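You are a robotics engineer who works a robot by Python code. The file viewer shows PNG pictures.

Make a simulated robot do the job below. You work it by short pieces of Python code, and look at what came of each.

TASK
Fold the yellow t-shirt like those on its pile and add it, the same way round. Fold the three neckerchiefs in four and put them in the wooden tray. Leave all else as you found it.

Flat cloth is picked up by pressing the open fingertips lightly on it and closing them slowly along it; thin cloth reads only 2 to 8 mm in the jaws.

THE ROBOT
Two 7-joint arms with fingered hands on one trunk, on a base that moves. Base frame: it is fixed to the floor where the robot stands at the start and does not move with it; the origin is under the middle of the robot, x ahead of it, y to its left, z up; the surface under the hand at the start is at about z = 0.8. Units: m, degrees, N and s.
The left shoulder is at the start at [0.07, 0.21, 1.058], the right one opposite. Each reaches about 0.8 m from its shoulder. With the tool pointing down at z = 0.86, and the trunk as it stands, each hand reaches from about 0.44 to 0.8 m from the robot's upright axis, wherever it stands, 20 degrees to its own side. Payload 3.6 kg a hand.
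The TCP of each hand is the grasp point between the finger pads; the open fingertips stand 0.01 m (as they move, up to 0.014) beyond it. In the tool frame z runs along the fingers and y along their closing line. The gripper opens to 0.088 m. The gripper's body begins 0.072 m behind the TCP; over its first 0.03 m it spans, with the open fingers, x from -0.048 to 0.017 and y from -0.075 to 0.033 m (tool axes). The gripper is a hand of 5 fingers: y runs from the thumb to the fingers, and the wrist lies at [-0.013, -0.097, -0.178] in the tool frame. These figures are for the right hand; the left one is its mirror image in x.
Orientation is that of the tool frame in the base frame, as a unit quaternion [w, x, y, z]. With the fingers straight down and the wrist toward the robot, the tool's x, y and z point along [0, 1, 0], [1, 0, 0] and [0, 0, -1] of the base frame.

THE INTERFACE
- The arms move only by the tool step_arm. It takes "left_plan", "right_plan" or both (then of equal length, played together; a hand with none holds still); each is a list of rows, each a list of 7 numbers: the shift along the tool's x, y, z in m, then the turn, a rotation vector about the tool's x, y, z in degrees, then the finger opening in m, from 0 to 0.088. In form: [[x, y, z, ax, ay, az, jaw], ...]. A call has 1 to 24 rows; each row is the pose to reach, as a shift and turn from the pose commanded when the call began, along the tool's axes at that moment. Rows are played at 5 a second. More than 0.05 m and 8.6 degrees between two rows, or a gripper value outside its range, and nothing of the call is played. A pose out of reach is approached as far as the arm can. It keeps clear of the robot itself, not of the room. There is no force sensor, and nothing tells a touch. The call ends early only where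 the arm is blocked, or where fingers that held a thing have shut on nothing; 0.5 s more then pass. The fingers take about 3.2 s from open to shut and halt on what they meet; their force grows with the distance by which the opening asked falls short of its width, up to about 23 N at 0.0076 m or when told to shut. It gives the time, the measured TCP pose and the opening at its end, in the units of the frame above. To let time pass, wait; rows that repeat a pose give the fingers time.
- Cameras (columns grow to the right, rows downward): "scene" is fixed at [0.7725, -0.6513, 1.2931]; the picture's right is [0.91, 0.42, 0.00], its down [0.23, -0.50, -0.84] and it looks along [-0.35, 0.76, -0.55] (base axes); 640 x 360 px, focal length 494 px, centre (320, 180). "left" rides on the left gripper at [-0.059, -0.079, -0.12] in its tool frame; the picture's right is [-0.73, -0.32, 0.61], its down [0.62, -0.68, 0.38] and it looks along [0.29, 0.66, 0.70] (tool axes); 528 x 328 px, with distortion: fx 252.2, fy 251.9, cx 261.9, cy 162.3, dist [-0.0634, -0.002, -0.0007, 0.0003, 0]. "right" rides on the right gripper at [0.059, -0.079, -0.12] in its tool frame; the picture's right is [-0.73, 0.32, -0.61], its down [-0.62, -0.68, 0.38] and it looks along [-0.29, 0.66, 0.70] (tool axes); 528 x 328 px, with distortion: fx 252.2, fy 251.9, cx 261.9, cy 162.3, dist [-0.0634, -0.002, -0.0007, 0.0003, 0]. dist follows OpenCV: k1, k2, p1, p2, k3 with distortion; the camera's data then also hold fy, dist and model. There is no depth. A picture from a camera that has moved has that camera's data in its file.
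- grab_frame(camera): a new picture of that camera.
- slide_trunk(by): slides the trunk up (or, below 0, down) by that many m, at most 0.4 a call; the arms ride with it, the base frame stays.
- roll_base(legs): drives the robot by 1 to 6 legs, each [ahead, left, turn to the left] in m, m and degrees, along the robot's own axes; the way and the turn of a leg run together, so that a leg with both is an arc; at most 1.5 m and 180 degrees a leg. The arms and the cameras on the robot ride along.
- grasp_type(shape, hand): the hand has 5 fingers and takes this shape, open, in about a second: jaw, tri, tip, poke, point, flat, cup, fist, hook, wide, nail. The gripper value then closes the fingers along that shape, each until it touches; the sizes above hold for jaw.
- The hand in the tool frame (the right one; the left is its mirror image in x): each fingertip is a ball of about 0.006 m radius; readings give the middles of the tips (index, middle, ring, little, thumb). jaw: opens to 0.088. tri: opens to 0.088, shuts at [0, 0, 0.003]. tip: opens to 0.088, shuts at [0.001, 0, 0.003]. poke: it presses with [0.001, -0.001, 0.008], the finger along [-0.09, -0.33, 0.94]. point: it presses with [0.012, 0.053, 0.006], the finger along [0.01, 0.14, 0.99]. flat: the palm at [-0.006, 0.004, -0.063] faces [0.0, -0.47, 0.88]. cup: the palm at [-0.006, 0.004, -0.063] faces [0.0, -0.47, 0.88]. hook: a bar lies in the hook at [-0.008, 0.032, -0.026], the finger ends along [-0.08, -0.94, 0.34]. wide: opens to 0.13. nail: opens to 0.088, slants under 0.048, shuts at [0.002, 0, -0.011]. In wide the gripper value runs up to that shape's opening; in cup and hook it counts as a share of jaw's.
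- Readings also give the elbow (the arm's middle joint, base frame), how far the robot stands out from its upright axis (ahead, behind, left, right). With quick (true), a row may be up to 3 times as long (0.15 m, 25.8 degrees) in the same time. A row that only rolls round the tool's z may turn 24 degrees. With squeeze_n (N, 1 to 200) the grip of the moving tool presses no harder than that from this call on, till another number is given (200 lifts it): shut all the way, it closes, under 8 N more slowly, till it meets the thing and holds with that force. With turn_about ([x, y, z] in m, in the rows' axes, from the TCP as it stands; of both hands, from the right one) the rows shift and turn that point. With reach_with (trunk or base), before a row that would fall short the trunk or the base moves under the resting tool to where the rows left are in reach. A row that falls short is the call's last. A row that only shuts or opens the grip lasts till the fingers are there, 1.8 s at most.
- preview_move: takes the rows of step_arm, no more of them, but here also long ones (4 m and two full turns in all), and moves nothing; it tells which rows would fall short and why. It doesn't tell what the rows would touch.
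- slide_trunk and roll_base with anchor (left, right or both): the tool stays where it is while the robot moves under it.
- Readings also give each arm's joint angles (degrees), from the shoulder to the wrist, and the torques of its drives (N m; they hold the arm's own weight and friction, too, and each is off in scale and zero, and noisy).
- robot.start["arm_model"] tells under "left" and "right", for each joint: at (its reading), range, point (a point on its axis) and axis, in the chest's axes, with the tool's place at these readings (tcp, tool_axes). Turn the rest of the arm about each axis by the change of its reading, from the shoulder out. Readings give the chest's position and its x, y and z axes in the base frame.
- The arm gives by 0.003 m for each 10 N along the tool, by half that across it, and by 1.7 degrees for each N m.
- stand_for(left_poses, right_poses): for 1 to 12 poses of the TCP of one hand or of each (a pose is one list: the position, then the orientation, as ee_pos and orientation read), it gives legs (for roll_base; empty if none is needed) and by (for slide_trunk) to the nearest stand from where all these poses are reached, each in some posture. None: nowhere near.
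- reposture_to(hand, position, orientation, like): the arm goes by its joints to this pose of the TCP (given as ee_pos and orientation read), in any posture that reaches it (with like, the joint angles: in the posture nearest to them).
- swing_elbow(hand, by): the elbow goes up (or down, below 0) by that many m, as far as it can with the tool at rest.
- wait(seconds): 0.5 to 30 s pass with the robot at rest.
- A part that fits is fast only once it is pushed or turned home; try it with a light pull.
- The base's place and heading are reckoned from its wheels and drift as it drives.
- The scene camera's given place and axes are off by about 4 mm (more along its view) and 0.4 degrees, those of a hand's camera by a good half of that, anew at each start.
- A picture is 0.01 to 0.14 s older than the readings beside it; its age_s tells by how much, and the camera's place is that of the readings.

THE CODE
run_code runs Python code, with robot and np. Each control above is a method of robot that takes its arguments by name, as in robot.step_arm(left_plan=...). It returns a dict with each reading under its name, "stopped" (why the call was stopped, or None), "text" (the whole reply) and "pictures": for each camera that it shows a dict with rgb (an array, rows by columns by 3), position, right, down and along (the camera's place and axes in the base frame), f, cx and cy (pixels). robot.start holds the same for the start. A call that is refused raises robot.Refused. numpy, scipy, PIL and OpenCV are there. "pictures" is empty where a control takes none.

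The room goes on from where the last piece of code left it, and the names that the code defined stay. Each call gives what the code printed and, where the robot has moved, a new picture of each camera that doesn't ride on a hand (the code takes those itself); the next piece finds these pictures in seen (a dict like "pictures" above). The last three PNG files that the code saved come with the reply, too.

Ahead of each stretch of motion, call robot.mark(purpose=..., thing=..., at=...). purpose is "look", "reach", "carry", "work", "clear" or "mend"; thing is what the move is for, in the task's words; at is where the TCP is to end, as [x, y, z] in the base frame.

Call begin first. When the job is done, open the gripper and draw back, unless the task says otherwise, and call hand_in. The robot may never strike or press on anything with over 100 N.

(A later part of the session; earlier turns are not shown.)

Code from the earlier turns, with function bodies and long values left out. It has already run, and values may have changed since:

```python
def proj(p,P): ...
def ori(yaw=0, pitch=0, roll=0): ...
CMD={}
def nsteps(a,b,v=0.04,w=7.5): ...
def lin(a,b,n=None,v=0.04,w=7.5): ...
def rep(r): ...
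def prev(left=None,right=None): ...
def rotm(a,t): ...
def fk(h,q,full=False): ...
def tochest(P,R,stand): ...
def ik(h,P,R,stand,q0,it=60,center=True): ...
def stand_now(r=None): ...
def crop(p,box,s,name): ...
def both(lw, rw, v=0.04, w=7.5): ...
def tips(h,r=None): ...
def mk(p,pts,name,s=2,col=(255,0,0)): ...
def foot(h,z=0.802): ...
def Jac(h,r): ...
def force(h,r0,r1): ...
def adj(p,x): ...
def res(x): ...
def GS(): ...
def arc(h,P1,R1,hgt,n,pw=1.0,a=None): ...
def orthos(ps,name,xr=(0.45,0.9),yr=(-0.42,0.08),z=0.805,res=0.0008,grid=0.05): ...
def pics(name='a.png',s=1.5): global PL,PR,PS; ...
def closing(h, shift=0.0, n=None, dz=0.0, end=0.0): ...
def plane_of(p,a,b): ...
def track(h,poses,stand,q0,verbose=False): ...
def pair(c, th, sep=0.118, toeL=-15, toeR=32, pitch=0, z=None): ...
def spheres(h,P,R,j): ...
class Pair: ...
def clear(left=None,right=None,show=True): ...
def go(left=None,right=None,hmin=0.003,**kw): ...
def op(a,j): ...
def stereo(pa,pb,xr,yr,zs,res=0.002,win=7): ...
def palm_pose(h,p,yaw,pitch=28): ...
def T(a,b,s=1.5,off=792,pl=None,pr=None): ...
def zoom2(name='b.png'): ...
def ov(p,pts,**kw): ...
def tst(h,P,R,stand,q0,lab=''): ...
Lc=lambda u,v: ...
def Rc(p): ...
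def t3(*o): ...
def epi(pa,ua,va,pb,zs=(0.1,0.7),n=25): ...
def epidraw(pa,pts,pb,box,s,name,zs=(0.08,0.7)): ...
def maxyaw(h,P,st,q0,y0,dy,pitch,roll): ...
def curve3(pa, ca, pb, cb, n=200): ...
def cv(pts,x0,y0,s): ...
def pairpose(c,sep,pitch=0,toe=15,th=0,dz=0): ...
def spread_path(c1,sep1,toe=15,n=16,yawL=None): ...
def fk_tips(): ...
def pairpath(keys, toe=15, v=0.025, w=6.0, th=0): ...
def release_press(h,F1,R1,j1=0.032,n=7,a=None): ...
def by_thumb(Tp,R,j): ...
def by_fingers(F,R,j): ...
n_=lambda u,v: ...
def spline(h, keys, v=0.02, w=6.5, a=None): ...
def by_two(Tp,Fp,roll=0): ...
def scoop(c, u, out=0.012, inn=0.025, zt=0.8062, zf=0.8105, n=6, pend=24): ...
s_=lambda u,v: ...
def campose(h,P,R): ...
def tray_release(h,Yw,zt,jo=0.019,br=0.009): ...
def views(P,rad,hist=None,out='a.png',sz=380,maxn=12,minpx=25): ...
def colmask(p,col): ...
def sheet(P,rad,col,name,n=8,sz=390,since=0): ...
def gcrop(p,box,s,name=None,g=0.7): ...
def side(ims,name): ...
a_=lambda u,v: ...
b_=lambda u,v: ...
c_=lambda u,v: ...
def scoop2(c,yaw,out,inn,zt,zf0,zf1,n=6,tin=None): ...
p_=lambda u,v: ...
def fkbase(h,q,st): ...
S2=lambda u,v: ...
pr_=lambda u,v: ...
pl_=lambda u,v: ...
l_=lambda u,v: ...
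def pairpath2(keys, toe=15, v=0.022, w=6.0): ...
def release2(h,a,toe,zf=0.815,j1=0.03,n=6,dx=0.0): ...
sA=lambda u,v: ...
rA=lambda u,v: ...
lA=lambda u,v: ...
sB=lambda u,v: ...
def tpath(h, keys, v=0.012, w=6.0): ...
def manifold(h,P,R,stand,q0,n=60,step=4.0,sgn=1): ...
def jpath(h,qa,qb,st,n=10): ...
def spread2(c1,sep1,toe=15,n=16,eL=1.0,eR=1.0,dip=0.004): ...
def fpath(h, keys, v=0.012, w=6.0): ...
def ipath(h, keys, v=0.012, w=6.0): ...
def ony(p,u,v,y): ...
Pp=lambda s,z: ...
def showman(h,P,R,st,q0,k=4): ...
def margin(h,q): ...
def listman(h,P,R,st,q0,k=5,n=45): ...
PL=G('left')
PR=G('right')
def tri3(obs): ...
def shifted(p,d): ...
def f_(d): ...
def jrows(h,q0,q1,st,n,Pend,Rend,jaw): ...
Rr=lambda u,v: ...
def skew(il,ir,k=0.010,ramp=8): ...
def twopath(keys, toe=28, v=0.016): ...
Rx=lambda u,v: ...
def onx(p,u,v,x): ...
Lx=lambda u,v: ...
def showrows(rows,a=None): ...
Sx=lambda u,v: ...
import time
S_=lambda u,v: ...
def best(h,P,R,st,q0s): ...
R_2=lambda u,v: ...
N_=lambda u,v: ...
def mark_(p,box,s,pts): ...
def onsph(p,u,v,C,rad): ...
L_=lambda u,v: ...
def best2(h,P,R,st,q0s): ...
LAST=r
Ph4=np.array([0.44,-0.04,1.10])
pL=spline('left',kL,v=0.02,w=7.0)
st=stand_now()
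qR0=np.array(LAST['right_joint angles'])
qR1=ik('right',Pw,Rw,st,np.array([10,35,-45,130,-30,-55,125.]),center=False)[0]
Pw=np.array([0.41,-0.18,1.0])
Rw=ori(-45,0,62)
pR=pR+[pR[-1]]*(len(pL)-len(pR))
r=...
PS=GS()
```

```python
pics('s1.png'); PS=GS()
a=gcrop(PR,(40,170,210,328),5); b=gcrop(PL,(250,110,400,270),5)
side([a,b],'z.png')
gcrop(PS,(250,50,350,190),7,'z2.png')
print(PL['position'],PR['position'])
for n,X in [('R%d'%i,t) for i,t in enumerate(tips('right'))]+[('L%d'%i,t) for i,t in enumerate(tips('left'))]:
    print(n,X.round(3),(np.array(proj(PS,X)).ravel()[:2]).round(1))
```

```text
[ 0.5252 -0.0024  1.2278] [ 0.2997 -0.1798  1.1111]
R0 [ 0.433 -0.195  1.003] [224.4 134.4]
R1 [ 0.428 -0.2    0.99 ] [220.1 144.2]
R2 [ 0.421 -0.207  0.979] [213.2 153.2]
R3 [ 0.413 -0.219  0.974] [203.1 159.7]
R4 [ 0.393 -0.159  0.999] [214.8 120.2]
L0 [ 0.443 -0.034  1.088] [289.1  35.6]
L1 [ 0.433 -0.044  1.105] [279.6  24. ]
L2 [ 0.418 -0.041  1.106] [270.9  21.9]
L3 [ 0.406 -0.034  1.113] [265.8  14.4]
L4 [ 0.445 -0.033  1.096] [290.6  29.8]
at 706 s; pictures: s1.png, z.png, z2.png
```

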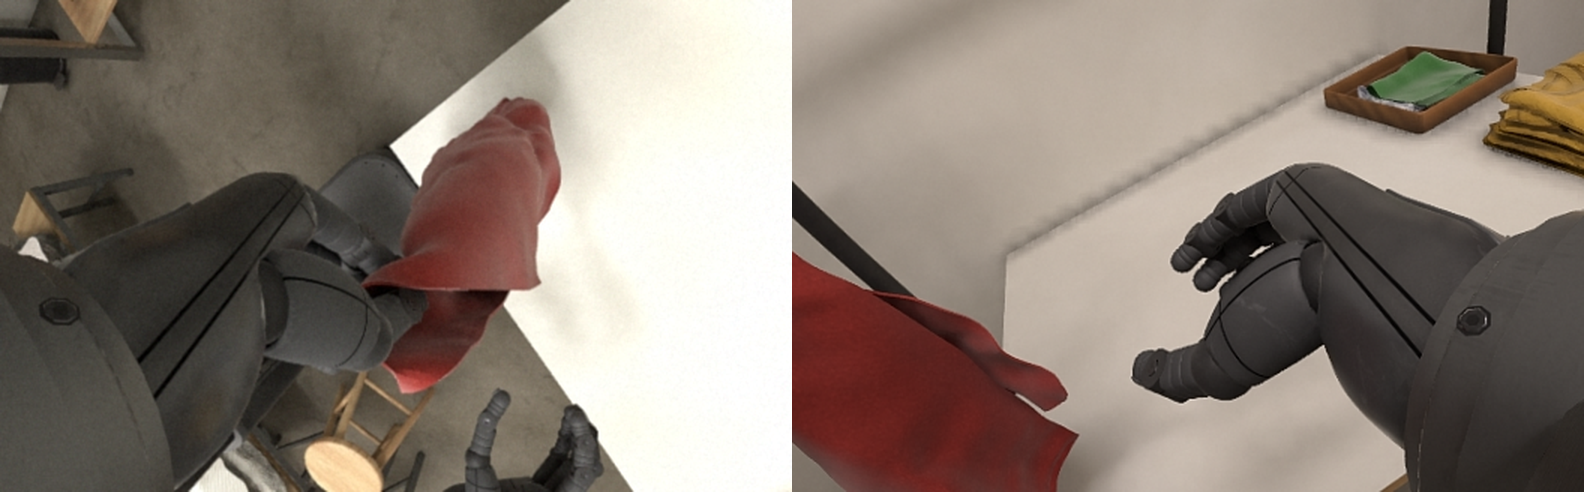

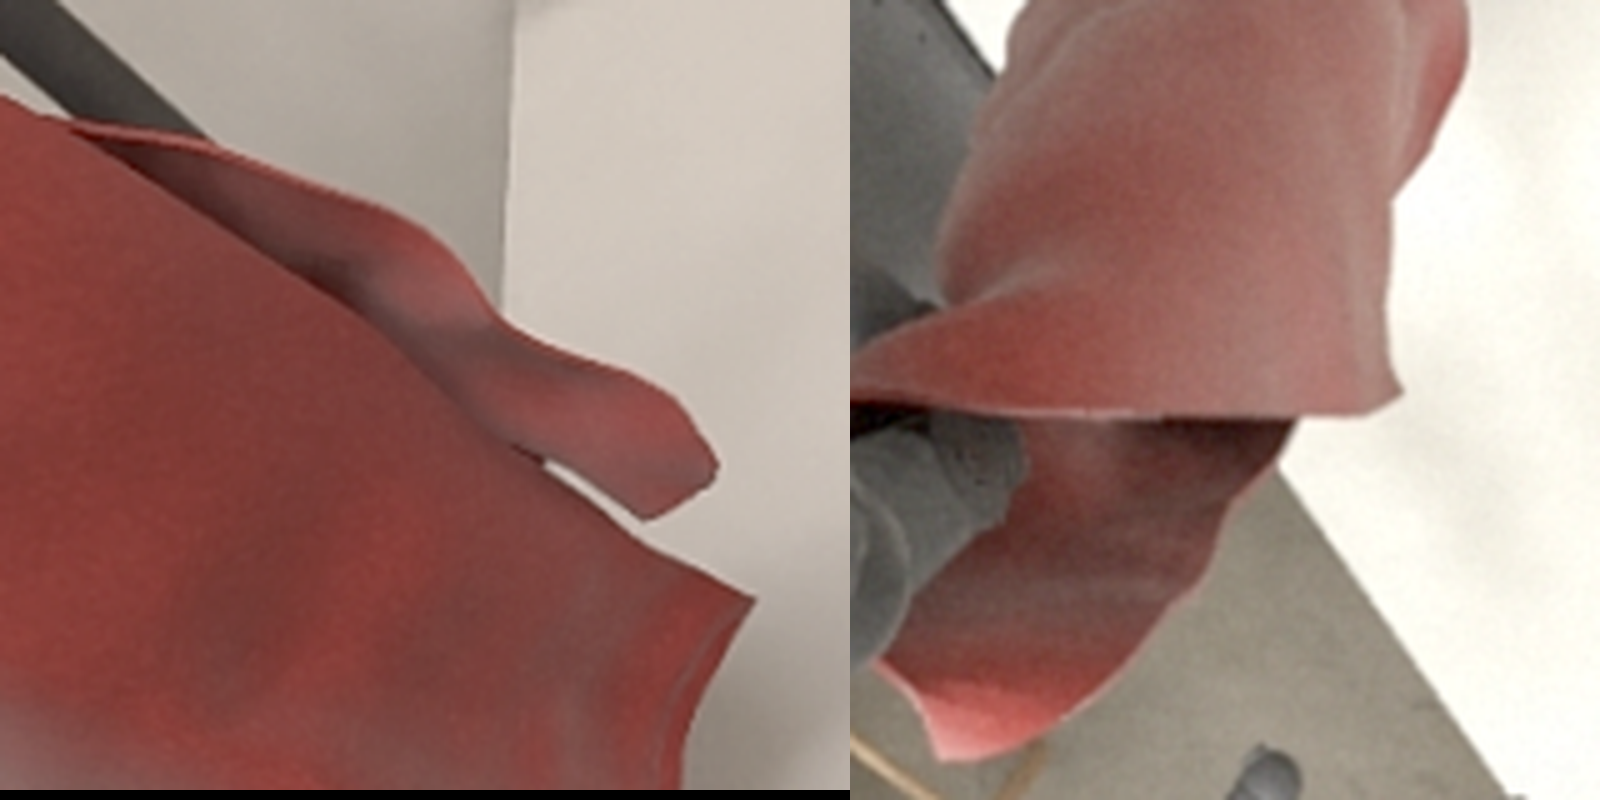

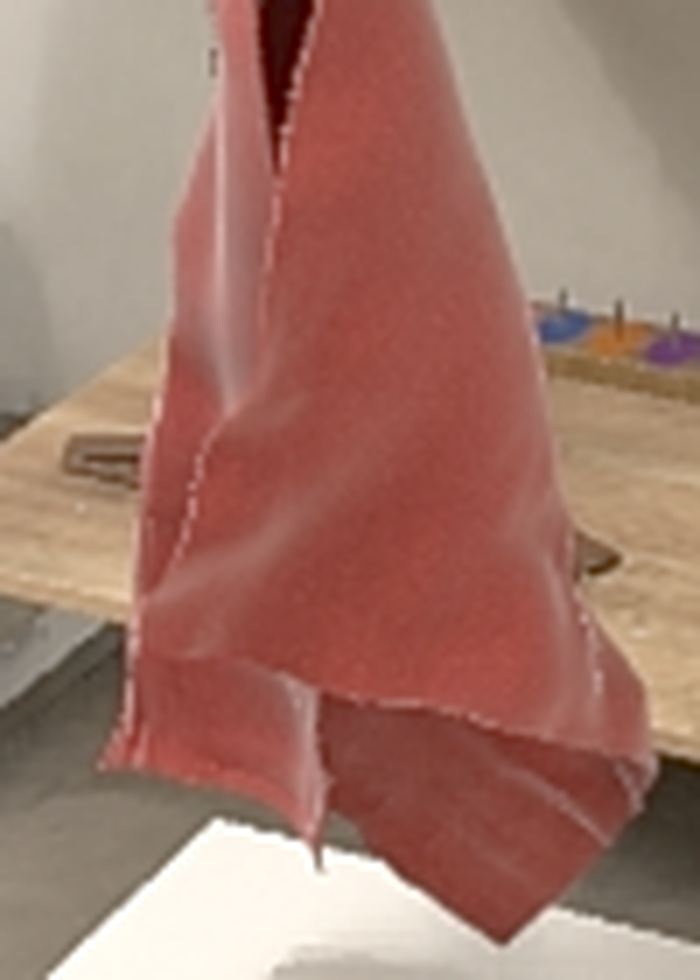

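```python
R_2=lambda u,v:(PR,40+u/5,170+v/5)
S_=lambda u,v:(PS,250+u/7,50+v/7)
L_=lambda u,v:(PL,250+(u-850)/5,110+v/5)
eR=cv([(75,130),(210,150),(300,185),(385,208),(440,245),(500,318),(545,345),(630,372),(680,400),(718,465)],40,170,5)
eS=cv([(320,0),(290,110),(272,230),(262,370),(215,425),(195,480),(182,555),(142,610),(135,655)],250,50,7)
print('R-S',[ (np.round(x[0],3).tolist(),x[1]) for x in curve3(PR,eR,PS,eS)])
print('corner',tri3([R_2(718,465),S_(137,655)]),tri3([R_2(718,465),S_(142,610)]),tri3([R_2(718,465),L_(1403,392)]))
bR=cv([(718,465),(710,485),(648,520),(545,460),(510,445)],40,170,5)
bS=cv([(137,655),(190,655),(245,655),(320,692),(450,705),(640,755)],250,50,7)
print('bottom',[ (np.round(x[0],3).tolist(),x[1]) for x in curve3(PR,bR,PS,bS)])
print('other corner',tri3([R_2(755,600),S_(100,770)]),tri3([R_2(755,600),S_(320,868)]))
oR=cv([(75,130),(240,245),(365,320),(480,425),(545,475),(640,545),(755,600)],40,170,5)
oS=cv([(215,110),(178,215),(165,370),(145,480),(132,620),(128,720),(100,770)],250,50,7)
print('other',[ (np.round(x[0],3).tolist(),x[1]) for x in curve3(PR,oR,PS,oS)])
eL=cv([(850,400),(1000,412),(1150,416),(1300,417),(1365,415),(1403,392)],250-170,110,5)
print('R-L',[ (np.round(x[0],3).tolist(),x[1]) for x in curve3(PR,eR,PL,eL)])
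```

```text
R-S [([0.465, -0.075, 1.052], 0.0001), ([0.467, -0.084, 1.039], 0.0001), ([0.468, -0.088, 1.028], 0.0002), ([0.469, -0.094, 1.017], 0.0002), ([0.465, -0.097, 1.009], 0.0), ([0.458, -0.098, 0.997], 0.0001), ([0.456, -0.101, 0.99], 0.0), ([0.456, -0.107, 0.976], 0.0001), ([0.452, -0.111, 0.969], 0.0001), ([0.447, -0.11, 0.958], 0.0)]
corner (array([ 0.4484, -0.1099,  0.9538]), array([0.0017, 0.0017])) (array([ 0.4465, -0.109 ,  0.96  ]), array([0.0023, 0.0023])) (array([ 0.4544, -0.1118,  0.9534]), array([0.0052, 0.0052]))
bottom [([0.452, -0.108, 0.953], 0.0), ([0.45, -0.105, 0.951], 0.0), ([0.456, -0.09, 0.945], 0.0), ([0.505, -0.058, 0.926], 0.0), ([0.527, -0.043, 0.916], 0.0)]
other corner (array([ 0.4387, -0.104 ,  0.9255]), array([0.0071, 0.0071])) (array([ 0.4731, -0.081 ,  0.8904]), array([0.0007, 0.0007]))
other [([0.452, -0.083, 1.057], 0.0002), ([0.447, -0.088, 1.035], 0.0001), ([0.446, -0.092, 1.016], 0.0001), ([0.443, -0.093, 0.994], 0.0001), ([0.441, -0.094, 0.981], 0.0), ([0.439, -0.096, 0.96], 0.0001), ([0.438, -0.101, 0.935], 0.0001)]
R-L [([0.469, -0.073, 1.051], 0.0), ([0.471, -0.081, 1.038], 0.0), ([0.472, -0.086, 1.026], 0.0), ([0.472, -0.091, 1.014], 0.0006), ([0.47, -0.094, 1.006], 0.0002), ([0.459, -0.098, 0.996], 0.0), ([0.456, -0.101, 0.99], 0.0001), ([0.456, -0.107, 0.976], 0.0), ([0.454, -0.11, 0.968], 0.0), ([0.444, -0.111, 0.96], 0.0)]
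at 706 s; pictures: none, as the robot has not moved
```

```python
oL=cv([(1295,425),(1275,470),(1225,510),(1205,580),(1170,608),(1120,670),(1060,725),(1000,755),(940,760)],250-170,110,5)
print('R-L',[ (np.round(x[0],3).tolist(),x[1]) for x in curve3(PR,oR,PL,oL)])
oS2=cv([(255,0),(262,120),(275,180),(290,400),(318,700),(322,780),(320,868)],250,50,7)
print('R-S',[ (np.round(x[0],3).tolist(),x[1]) for x in curve3(PR,oR,PS,oS2)])
oS3=cv([(215,0),(215,110),(178,215),(165,370),(145,480),(132,620),(128,720),(100,770)],250,50,7)
print('L-S3',[ (np.round(x[0],3).tolist(),x[1]) for x in curve3(PL,oL,PS,oS3)])
print('L-S2',[ (np.round(x[0],3).tolist(),x[1]) for x in curve3(PL,oL,PS,oS2)])
a=gcrop(PS,(255,0,335,100),8); b=gcrop(PR,(0,150,200,328),4.4)
side([a,b],'z.png')
```

```text
R-L [([0.46, -0.077, 1.054], 0.0012), ([0.452, -0.085, 1.032], 0.0006), ([0.446, -0.092, 1.016], 0.0006), ([0.433, -0.099, 1.002], 0.0), ([0.427, -0.103, 0.994], 0.0), ([0.415, -0.11, 0.986], 0.0), ([0.414, -0.115, 0.966], 0.0)]
R-S [([0.462, -0.077, 1.053], 0.0), ([0.465, -0.077, 1.026], 0.0), ([0.467, -0.079, 1.003], 0.0002), ([0.468, -0.077, 0.973], 0.0002), ([0.47, -0.077, 0.954], 0.0002), ([0.471, -0.077, 0.925], 0.0), ([0.473, -0.081, 0.892], 0.0005)]
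L-S3 [([0.443, -0.098, 0.986], 0.0), ([0.446, -0.09, 1.019], 0.0), ([0.449, -0.077, 1.055], 0.0), ([0.45, -0.075, 1.078], 0.0001), ([0.448, -0.074, 1.081], 0.0023), ([0.443, -0.074, 1.084], 0.0077), ([0.439, -0.074, 1.088], 0.013), ([0.434, -0.071, 1.09], 0.017), ([0.43, -0.066, 1.09], 0.0198)]
L-S2 [([0.463, -0.075, 1.044], 0.0), ([0.46, -0.075, 1.056], 0.0), ([0.457, -0.07, 1.072], 0.0), ([0.455, -0.072, 1.082], 0.0026), ([0.452, -0.071, 1.083], 0.0055), ([0.448, -0.072, 1.086], 0.0107), ([0.444, -0.071, 1.09], 0.0159), ([0.44, -0.068, 1.092], 0.0198), ([0.436, -0.064, 1.092], 0.0226)]
at 706 s; pictures: z.png
```

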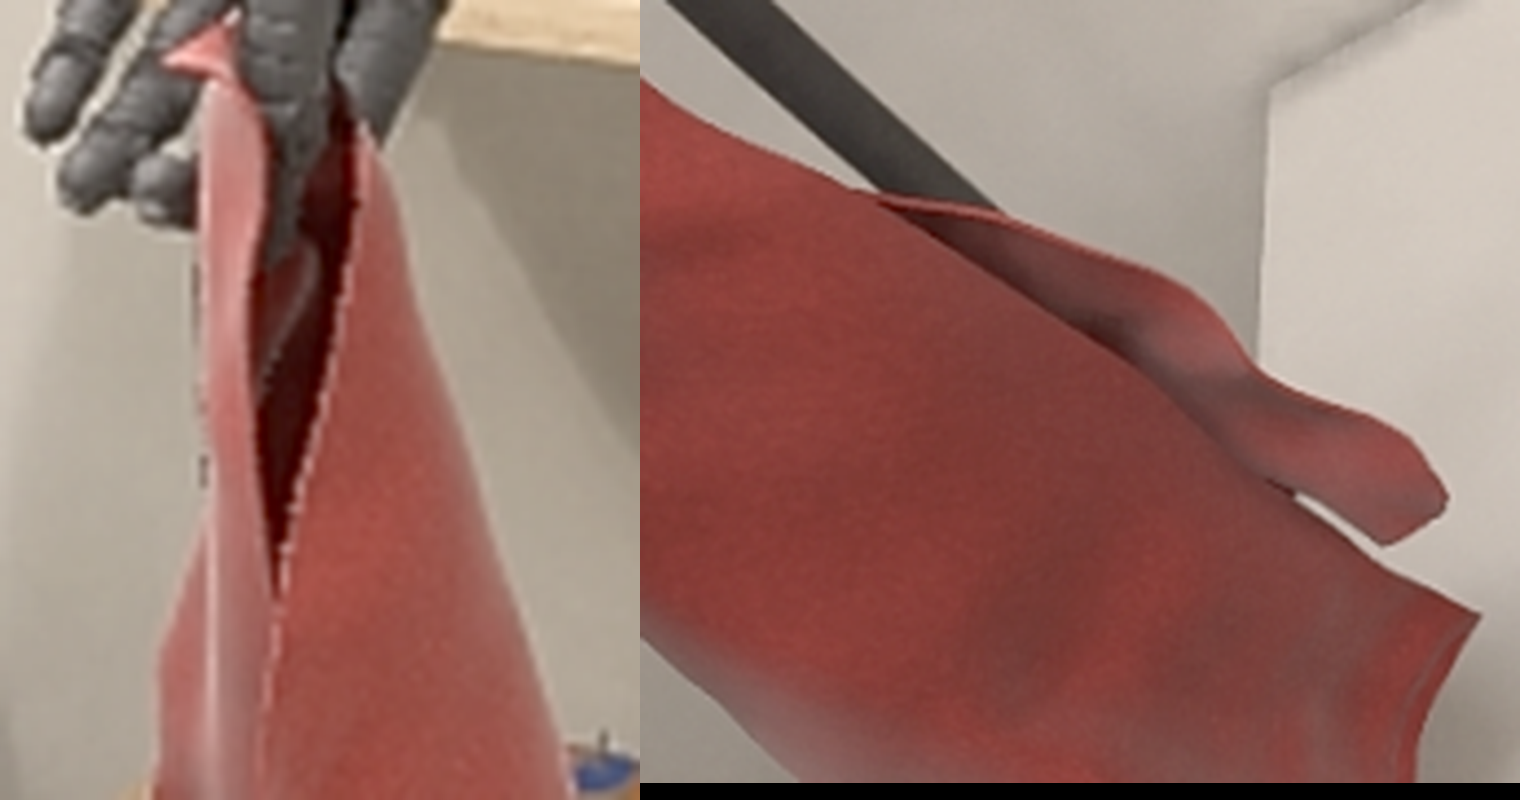

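```python
st=stand_now()
Rp=ori(-33,0,64); M=Rp.as_matrix(); print(M.round(2))
pinch=np.array([0.463,-0.086,0.983])
Pp_=pinch+0.009*M[:,1]; Ps_=Pp_-0.045*M[:,2]
pR=lin(CMD['right'],(Ps_,Rp,0.032),n=5)
pR2=pR+lin(pR[-1],(Pp_,Rp,0.032),n=5)
prev(right=pR2); clear(right=pR2)
robot.mark(purpose='mend',thing='red neckerchief (regrip its corner)',at=Pp_.round(3).tolist())
r=go(right=pR); print(r['stopped'])
pics('s1.png'); PS=GS()
t=tips('right')
pts=[(pinch,'lime'),((0.456,-0.101,0.99),'cyan'),((0.448,-0.110,0.956),'yellow'),(t[4]+0.045*M[:,2],'white'),(t[0]+0.045*M[:,2],'blue'),(t[4],'orange'),(t[0],'orange')]
side([mark_(PR,(130,130,310,310),4.2,pts),mark_(PS,(230,80,330,190),7,pts)],'z.png')
mark_(PL,(290,130,430,290),5,pts).save('z2.png')
```

```text
[[ 0.24  0.84  0.49]
 [ 0.37 -0.54  0.75]
 [ 0.9   0.   -0.44]]
every row is in reach
right fingertips at the last pose, as now bent (base frame): [[0.495, -0.101, 0.986], [0.492, -0.106, 0.972], [0.488, -0.115, 0.962], [0.481, -0.128, 0.955], [0.449, -0.074, 0.982]]
clear: hands 0.078 (row 9) poles 0.188 (row 0) wall 0.420
clear: hands 0.107 (row 4) poles 0.188 (row 0) wall 0.420
left [ 0.44   -0.0398  1.0998] err [ 0.   0.2 -0.2] ang 0.2 jaw 0.0 elbow [0.287, 0.245, 1.379] q [116.7, 19.5, -121.9, 89.1, 132.4, -68.0, 146.8]
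right [ 0.4484 -0.1247  1.0035] err [-0.1  0.1  0.8] ang 0.3 jaw 0.0329 elbow [0.097, -0.438, 1.027] q [14.9, 40.6, -43.7, 126.0, -8.6, -51.0, 125.5]
t 708.0 stopped None base [-0.057, -0.0438, -0.2] chest [-0.0524, -0.044, 1.2589]
None
at 708 s; pictures: scene, s1.png, z.png, z2.png
```

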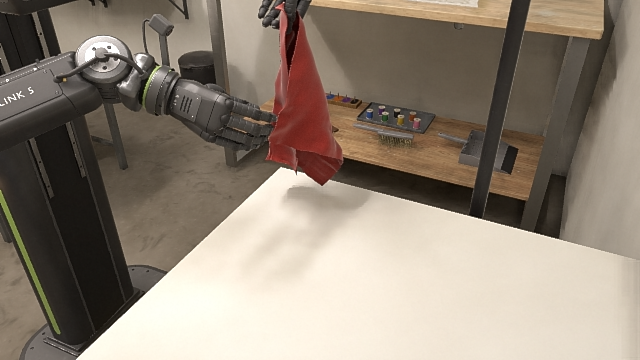

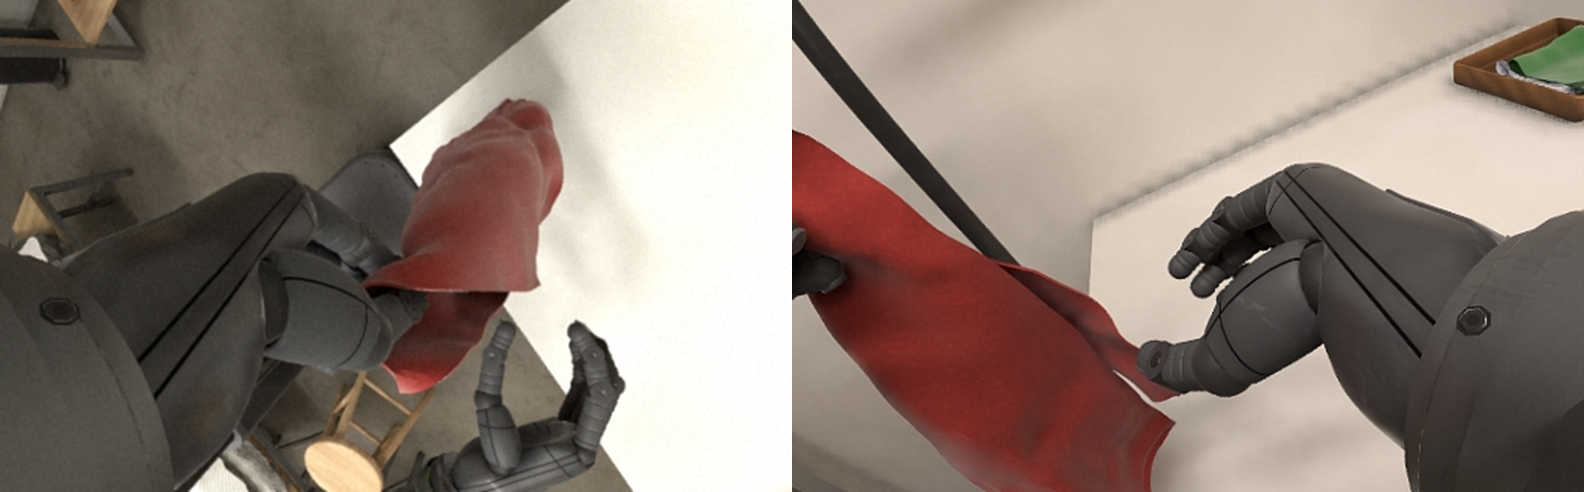

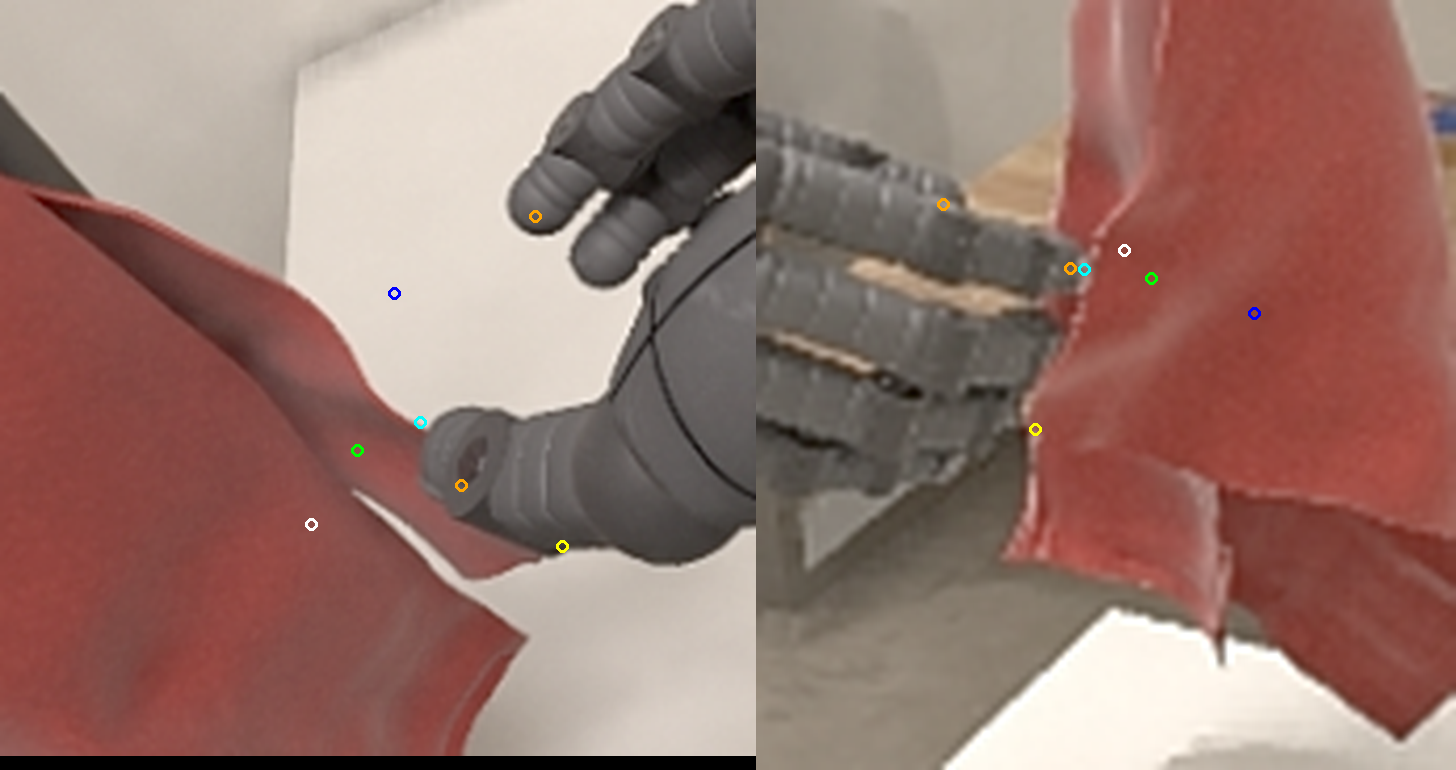

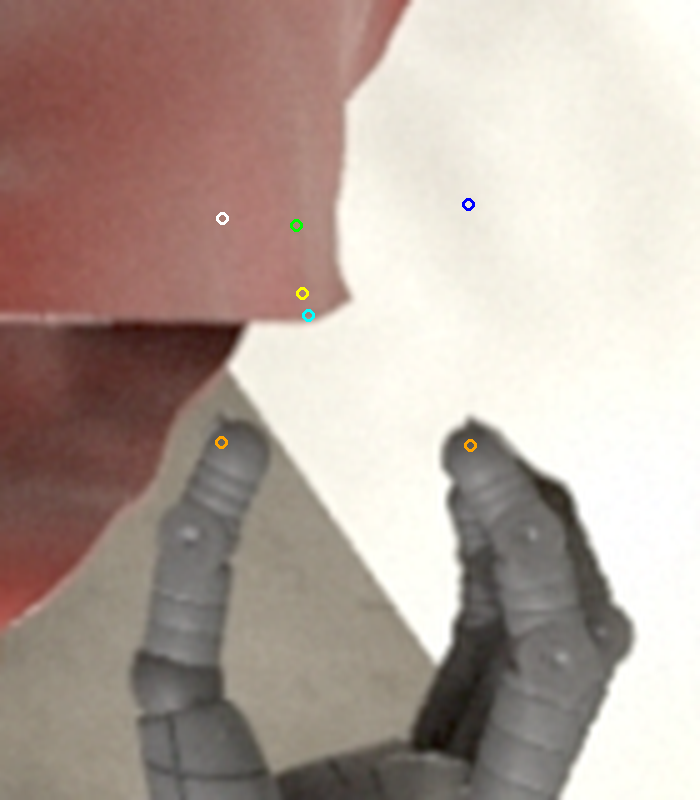

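```python
P1=Pp_+0.001*M[:,1]
pin=lin(CMD['right'],(P1,Rp,0.032),n=5)
robot.mark(purpose='mend',thing='red neckerchief (regrip its corner)',at=P1.round(3).tolist())
r=go(right=pin); print(r['stopped'])
pics('s1.png'); PS=GS()
side([gcrop(PR,(150,130,330,310),4.2),gcrop(PL,(290,120,430,280),4.7)],'z.png')
gcrop(PS,(230,80,330,190),7,'z2.png')
```

```text
clear: hands 0.078 (row 4) poles 0.188 (row 0) wall 0.420
left [ 0.44   -0.0397  1.1   ] err [0.  0.3 0. ] ang 0.2 jaw 0.0 elbow [0.287, 0.245, 1.379] q [116.7, 19.5, -121.9, 89.1, 132.5, -68.0, 146.8]
right [ 0.4713 -0.0909  0.983 ] err [-0.1  0.5  0. ] ang 0.2 jaw 0.0329 elbow [0.116, -0.402, 1.009] q [18.2, 32.8, -47.1, 117.6, -12.1, -50.0, 124.9]
t 709.6 stopped None base [-0.057, -0.0438, -0.2] chest [-0.0524, -0.0438, 1.259]
None
at 710 s; pictures: scene, s1.png, z.png, z2.png
```

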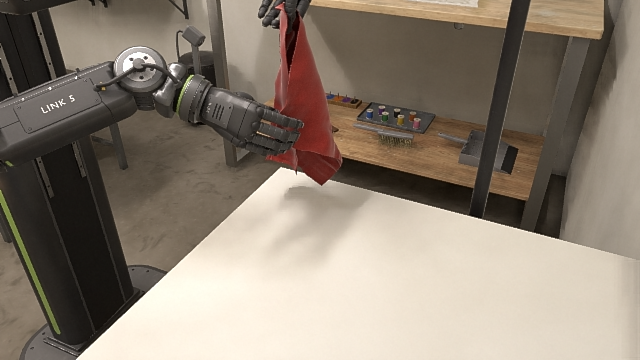

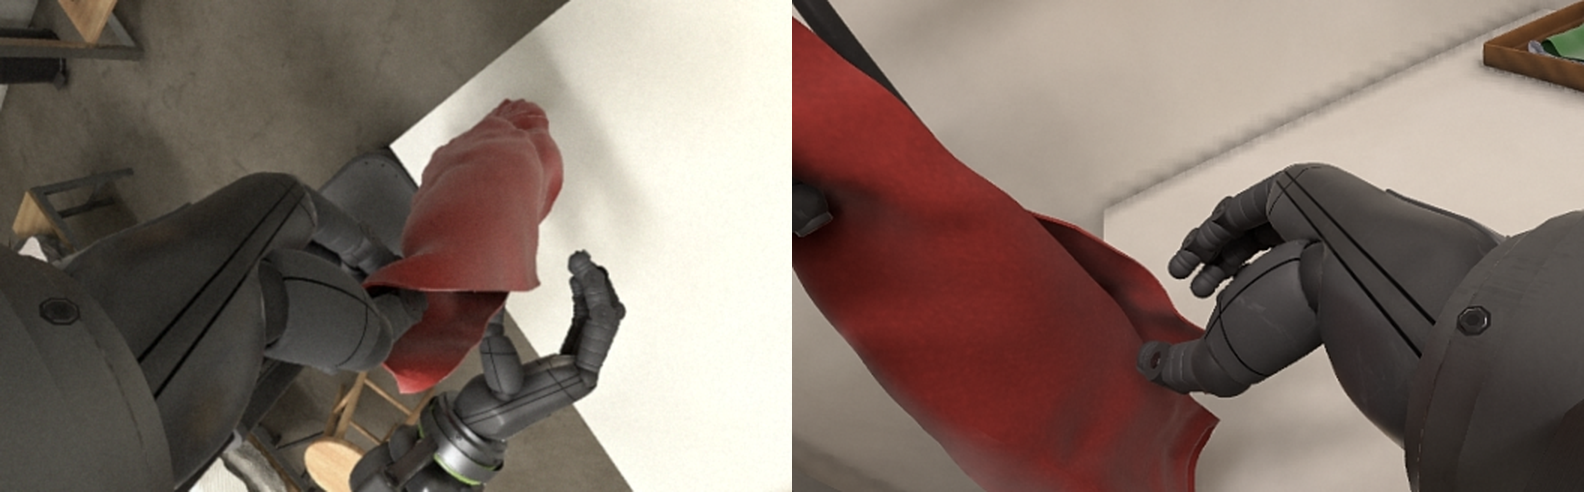

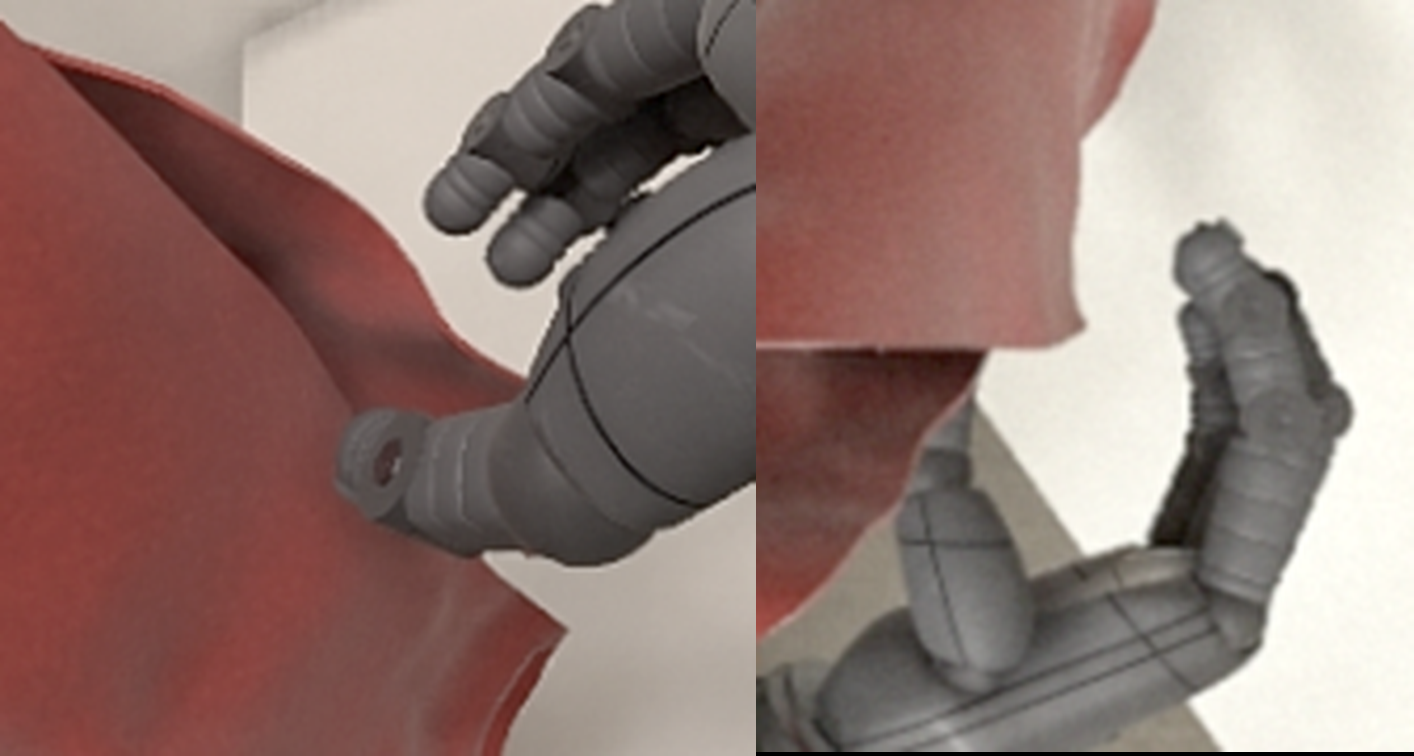

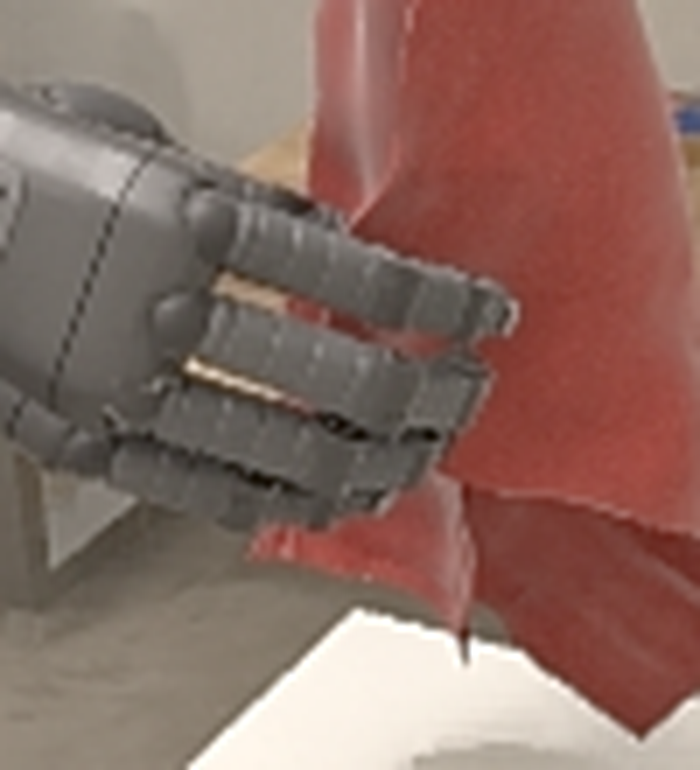

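```python
P2=P1-0.007*M[:,1]-0.001*M[:,2]
pc=lin(CMD['right'],(P2,Rp,0.0),n=8)
robot.mark(purpose='mend',thing='red neckerchief (regrip its corner)',at=P2.round(3).tolist())
r=go(right=pc); print(r['stopped']); print(r['right_fingertips'])
pics('s1.png'); PS=GS()
side([gcrop(PR,(150,130,330,310),4.2),gcrop(PL,(290,120,430,280),4.7)],'z.png')
print(np.linalg.norm(CMD['left'][0]-CMD['right'][0]))
```

```text
clear: hands 0.078 (row 0) poles 0.188 (row 0) wall 0.420
left [ 0.44   -0.0399  1.0998] err [ 0.   0.1 -0.2] ang 0.3 jaw 0.0 elbow [0.287, 0.245, 1.379] q [116.6, 19.5, -121.9, 89.0, 132.5, -68.0, 146.7]
right [ 0.4653 -0.0882  0.9838] err [0.3 0.2 0.4] ang 0.2 jaw 0.0028 elbow [0.113, -0.401, 1.007] q [17.4, 32.6, -47.2, 118.7, -12.8, -50.8, 124.8]
t 713.7 stopped None base [-0.057, -0.0438, -0.2] chest [-0.0524, -0.0438, 1.259]
None
[[0.0085, 0.0041, 0.0021], [-0.0085, 0.0104, 0.0048], [-0.0227, 0.0025, 0.0], [-0.0363, 0.0057, -0.0098], [-0.0021, 0.002, -0.0003]]
0.12866354998716178
at 715 s; pictures: scene, s1.png, z.png
```

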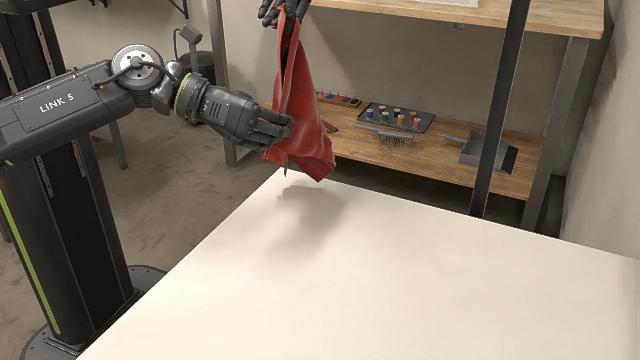

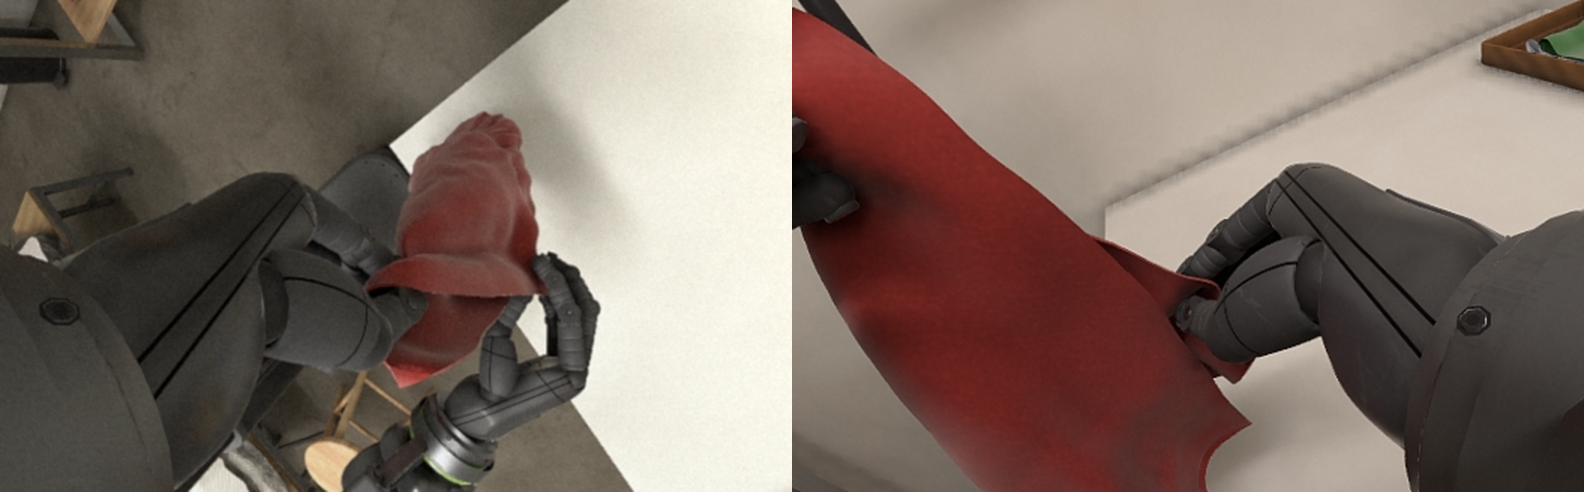

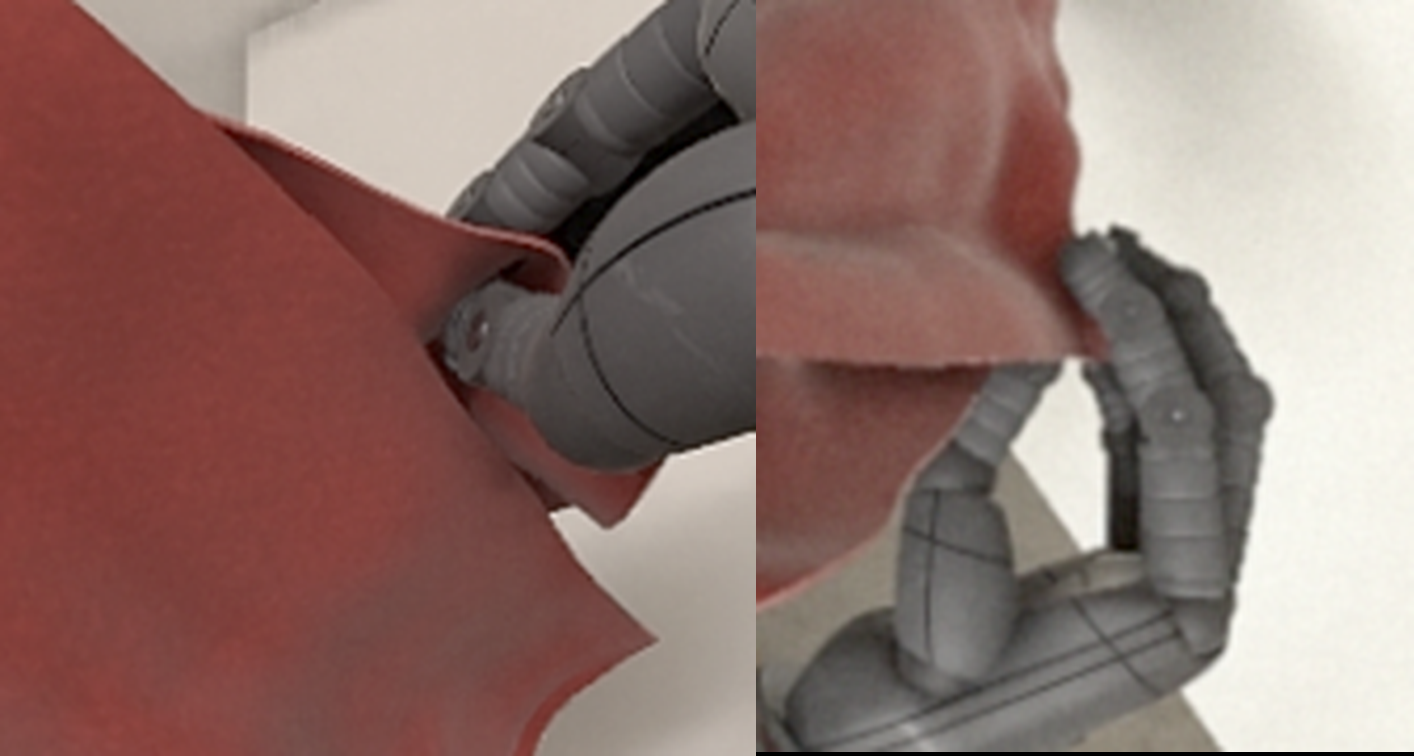

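```python
st=stand_now()
Lf,Rf=pairpose(np.array([0.44,-0.055,1.085]),0.148,0,28)
kL=[(CMD['left'][0],(105,-45,16),0),((0.44,-0.03,1.099),(80,-36,8),0),((0.44,-0.018,1.097),(52,-27,3),0),((0.44,-0.001,1.092),(10,-14,2),0),(Lf[0],(-28,0,0),0)]
sl=spline('left',kL,v=0.02,w=6.5); n=len(sl); print(n)
# right: swing round the left grip while turning
P0=CMD['right'][0]; d0=P0-CMD['left'][0]; d1=Rf[0]-Lf[0]
sr=[]
for i,a in enumerate(sl):
    t=(i+1)/n; s=t*t*(3-2*t)*0.4+0.6*t
    u0=d0/np.linalg.norm(d0); u1=d1/np.linalg.norm(d1); om=np.arccos(u0@u1)
    u=(np.sin((1-s)*om)*u0+np.sin(s*om)*u1)/np.sin(om)
    sep=np.linalg.norm(d0)+(0.148-np.linalg.norm(d0))*s**1.5
    sy=min(1,s*1.35)
    sr.append((a[0]+u*sep,ori(-33+61*sy,0,64*(1-s)),0.0))
for a,b in list(zip(sl,sr))[::3]: print(a[0].round(3),b[0].round(3),round(np.linalg.norm(a[0]-b[0]),3))
prev(left=sl,right=sr); clear(left=sl,right=sr)
```

```text
26
[ 0.44  -0.039  1.1  ] [ 0.465 -0.09   0.985] 0.129
[ 0.44  -0.033  1.099] [ 0.464 -0.098  0.99 ] 0.129
[ 0.44  -0.027  1.099] [ 0.462 -0.108  0.998] 0.131
[ 0.44  -0.02   1.097] [ 0.459 -0.117  1.008] 0.133
[ 0.44  -0.013  1.096] [ 0.456 -0.125  1.022] 0.136
[ 0.44  -0.006  1.094] [ 0.452 -0.132  1.037] 0.138
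[0.44  0.002 1.091] [ 0.448 -0.135  1.053] 0.142
[0.44  0.009 1.088] [ 0.444 -0.134  1.069] 0.145
[0.44  0.017 1.086] [ 0.441 -0.131  1.082] 0.147
every row is in reach
left fingertips at the last pose, as now bent (base frame): [[0.447, 0.01, 1.081], [0.439, 0.029, 1.085], [0.45, 0.04, 1.085], [0.457, 0.05, 1.095], [0.442, 0.011, 1.088]]
right fingertips at the last pose, as now bent (base frame): [[0.444, -0.125, 1.082], [0.454, -0.133, 1.081], [0.453, -0.149, 1.085], [0.46, -0.159, 1.095], [0.445, -0.135, 1.087]]
clear: hands 0.043 (row 19) poles 0.191 (row 0) wall 0.420
at 718 s; pictures: scene
```

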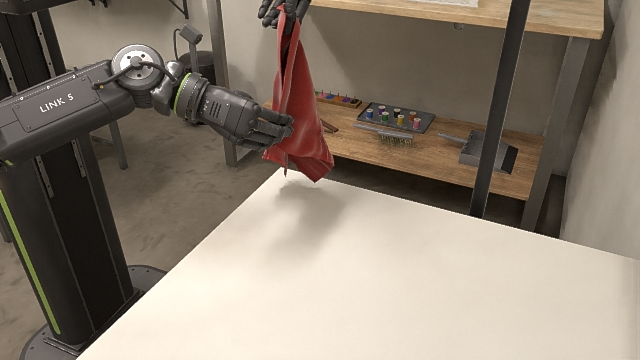

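```python
robot.mark(purpose='work',thing='red neckerchief (spread it)',at=[0.44,-0.055,1.085])
r=go(left=sl[:13],right=sr[:13]); print(r['stopped'])
pics('s1.png'); PS=GS()
gcrop(PS,(200,0,380,220),4.3,'z2.png')
```

```text
clear: hands 0.083 (row 0) poles 0.191 (row 0) wall 0.420
left [ 0.4399 -0.0137  1.0959] err [-0.1 -0.8  0.2] ang 0.4 jaw 0.0 elbow [0.282, 0.214, 1.405] q [121.7, 13.4, -123.6, 94.8, 107.8, -72.1, 108.2]
right [ 0.4561 -0.1259  1.0219] err [ 0.2 -0.6  0.2] ang 0.1 jaw 0.0021 elbow [0.197, -0.477, 1.152] q [56.8, 51.4, -66.9, 115.3, 55.3, -49.7, 66.6]
t 720.7 stopped None base [-0.057, -0.0438, -0.2] chest [-0.052, -0.0444, 1.2585]
None
at 722 s; pictures: scene, s1.png, z2.png
```

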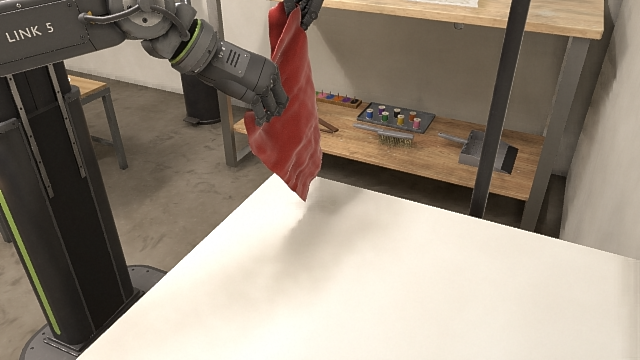

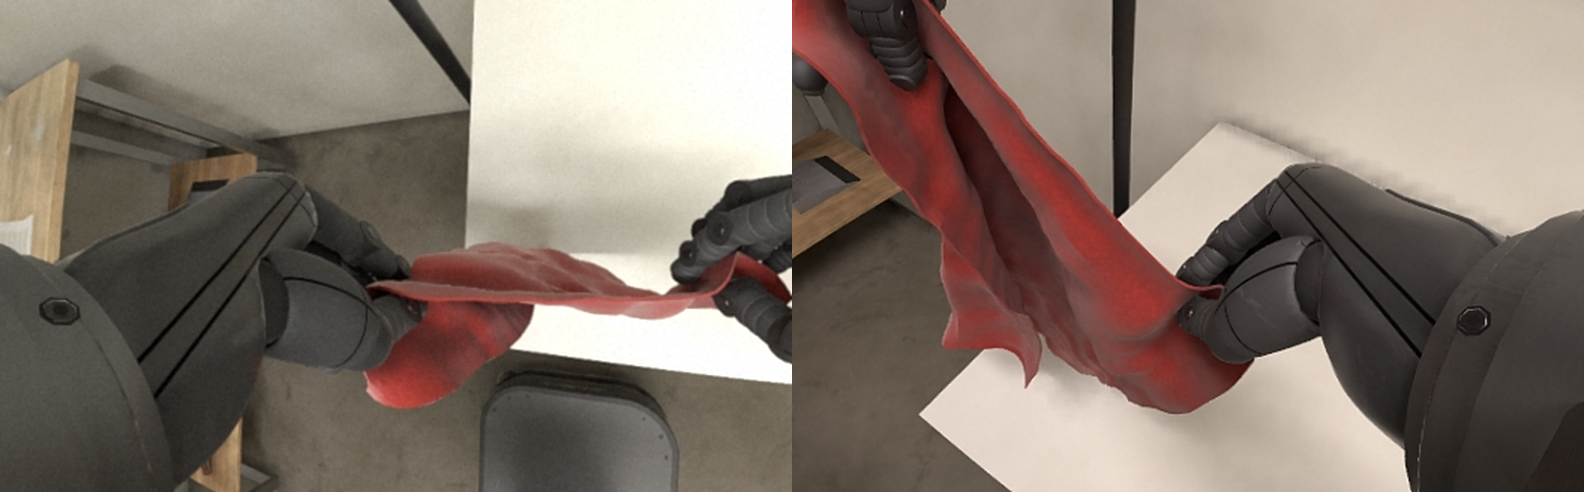

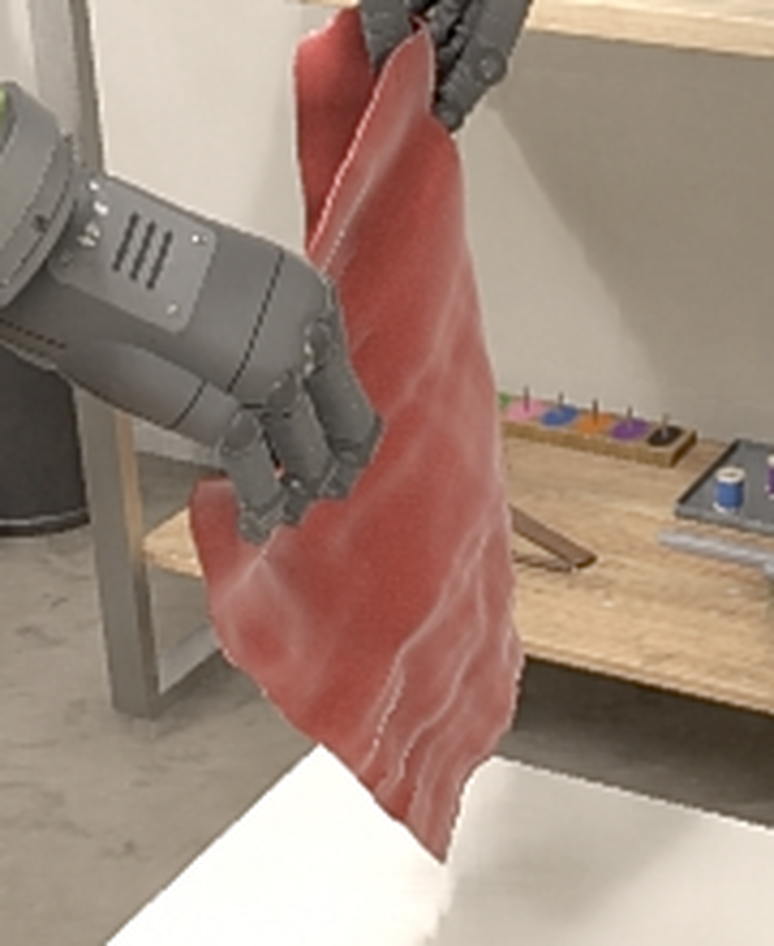

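```python
sr2=[]
for a,b in zip(sl[13:],sr[13:]):
    d=b[0]-a[0]; sr2.append((a[0]+d/np.linalg.norm(d)*min(0.138,np.linalg.norm(d)),b[1],0.0))
prev(left=sl[13:],right=sr2)
robot.mark(purpose='work',thing='red neckerchief (spread it)',at=[0.44,-0.05,1.085])
r=go(left=sl[13:],right=sr2); print(r['stopped']); print(r['left_fingertips'],r['right_fingertips'])
time.sleep(1.0)
pics('s1.png'); PS=GS()
gcrop(PS,(200,0,380,220),4.3,'z2.png')
```

```text
every row is in reach
left fingertips at the last pose, as now bent (base frame): [[0.447, 0.01, 1.081], [0.439, 0.029, 1.086], [0.45, 0.04, 1.085], [0.457, 0.05, 1.095], [0.442, 0.012, 1.087]]
right fingertips at the last pose, as now bent (base frame): [[0.443, -0.115, 1.083], [0.454, -0.123, 1.081], [0.453, -0.139, 1.085], [0.46, -0.149, 1.095], [0.445, -0.125, 1.087]]
clear: hands 0.038 (row 7) poles 0.232 (row 1) wall 0.466
left [0.4406 0.0195 1.0849] err [ 0.6  0.5 -0.1] ang 0.3 jaw 0.0 elbow [0.249, 0.321, 1.384] q [122.1, 34.5, -126.3, 119.1, 67.5, -42.7, 69.0]
right [ 0.4405 -0.1185  1.0852] err [0.5 0.5 0.2] ang 0.3 jaw 0.0021 elbow [0.253, -0.446, 1.231] q [82.7, 43.9, -80.1, 119.2, 60.3, -71.6, 49.6]
t 726.5 stopped None base [-0.057, -0.0438, -0.2] chest [-0.052, -0.0437, 1.257]
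None
[[-0.0053, 0.0118, 0.0042], [0.0079, -0.0061, -0.0009], [0.0229, -0.0009, -0.0007], [0.0357, 0.001, -0.0098], [-0.0053, 0.0051, -0.0025]] [[0.0021, 0.0056, 0.0024], [-0.0099, 0.0109, 0.004], [-0.0231, 0.0017, 0.0002], [-0.036, 0.0042, -0.01], [-0.0066, 0.0032, -0.0016]]
at 727 s; pictures: scene, s1.png, z2.png
```

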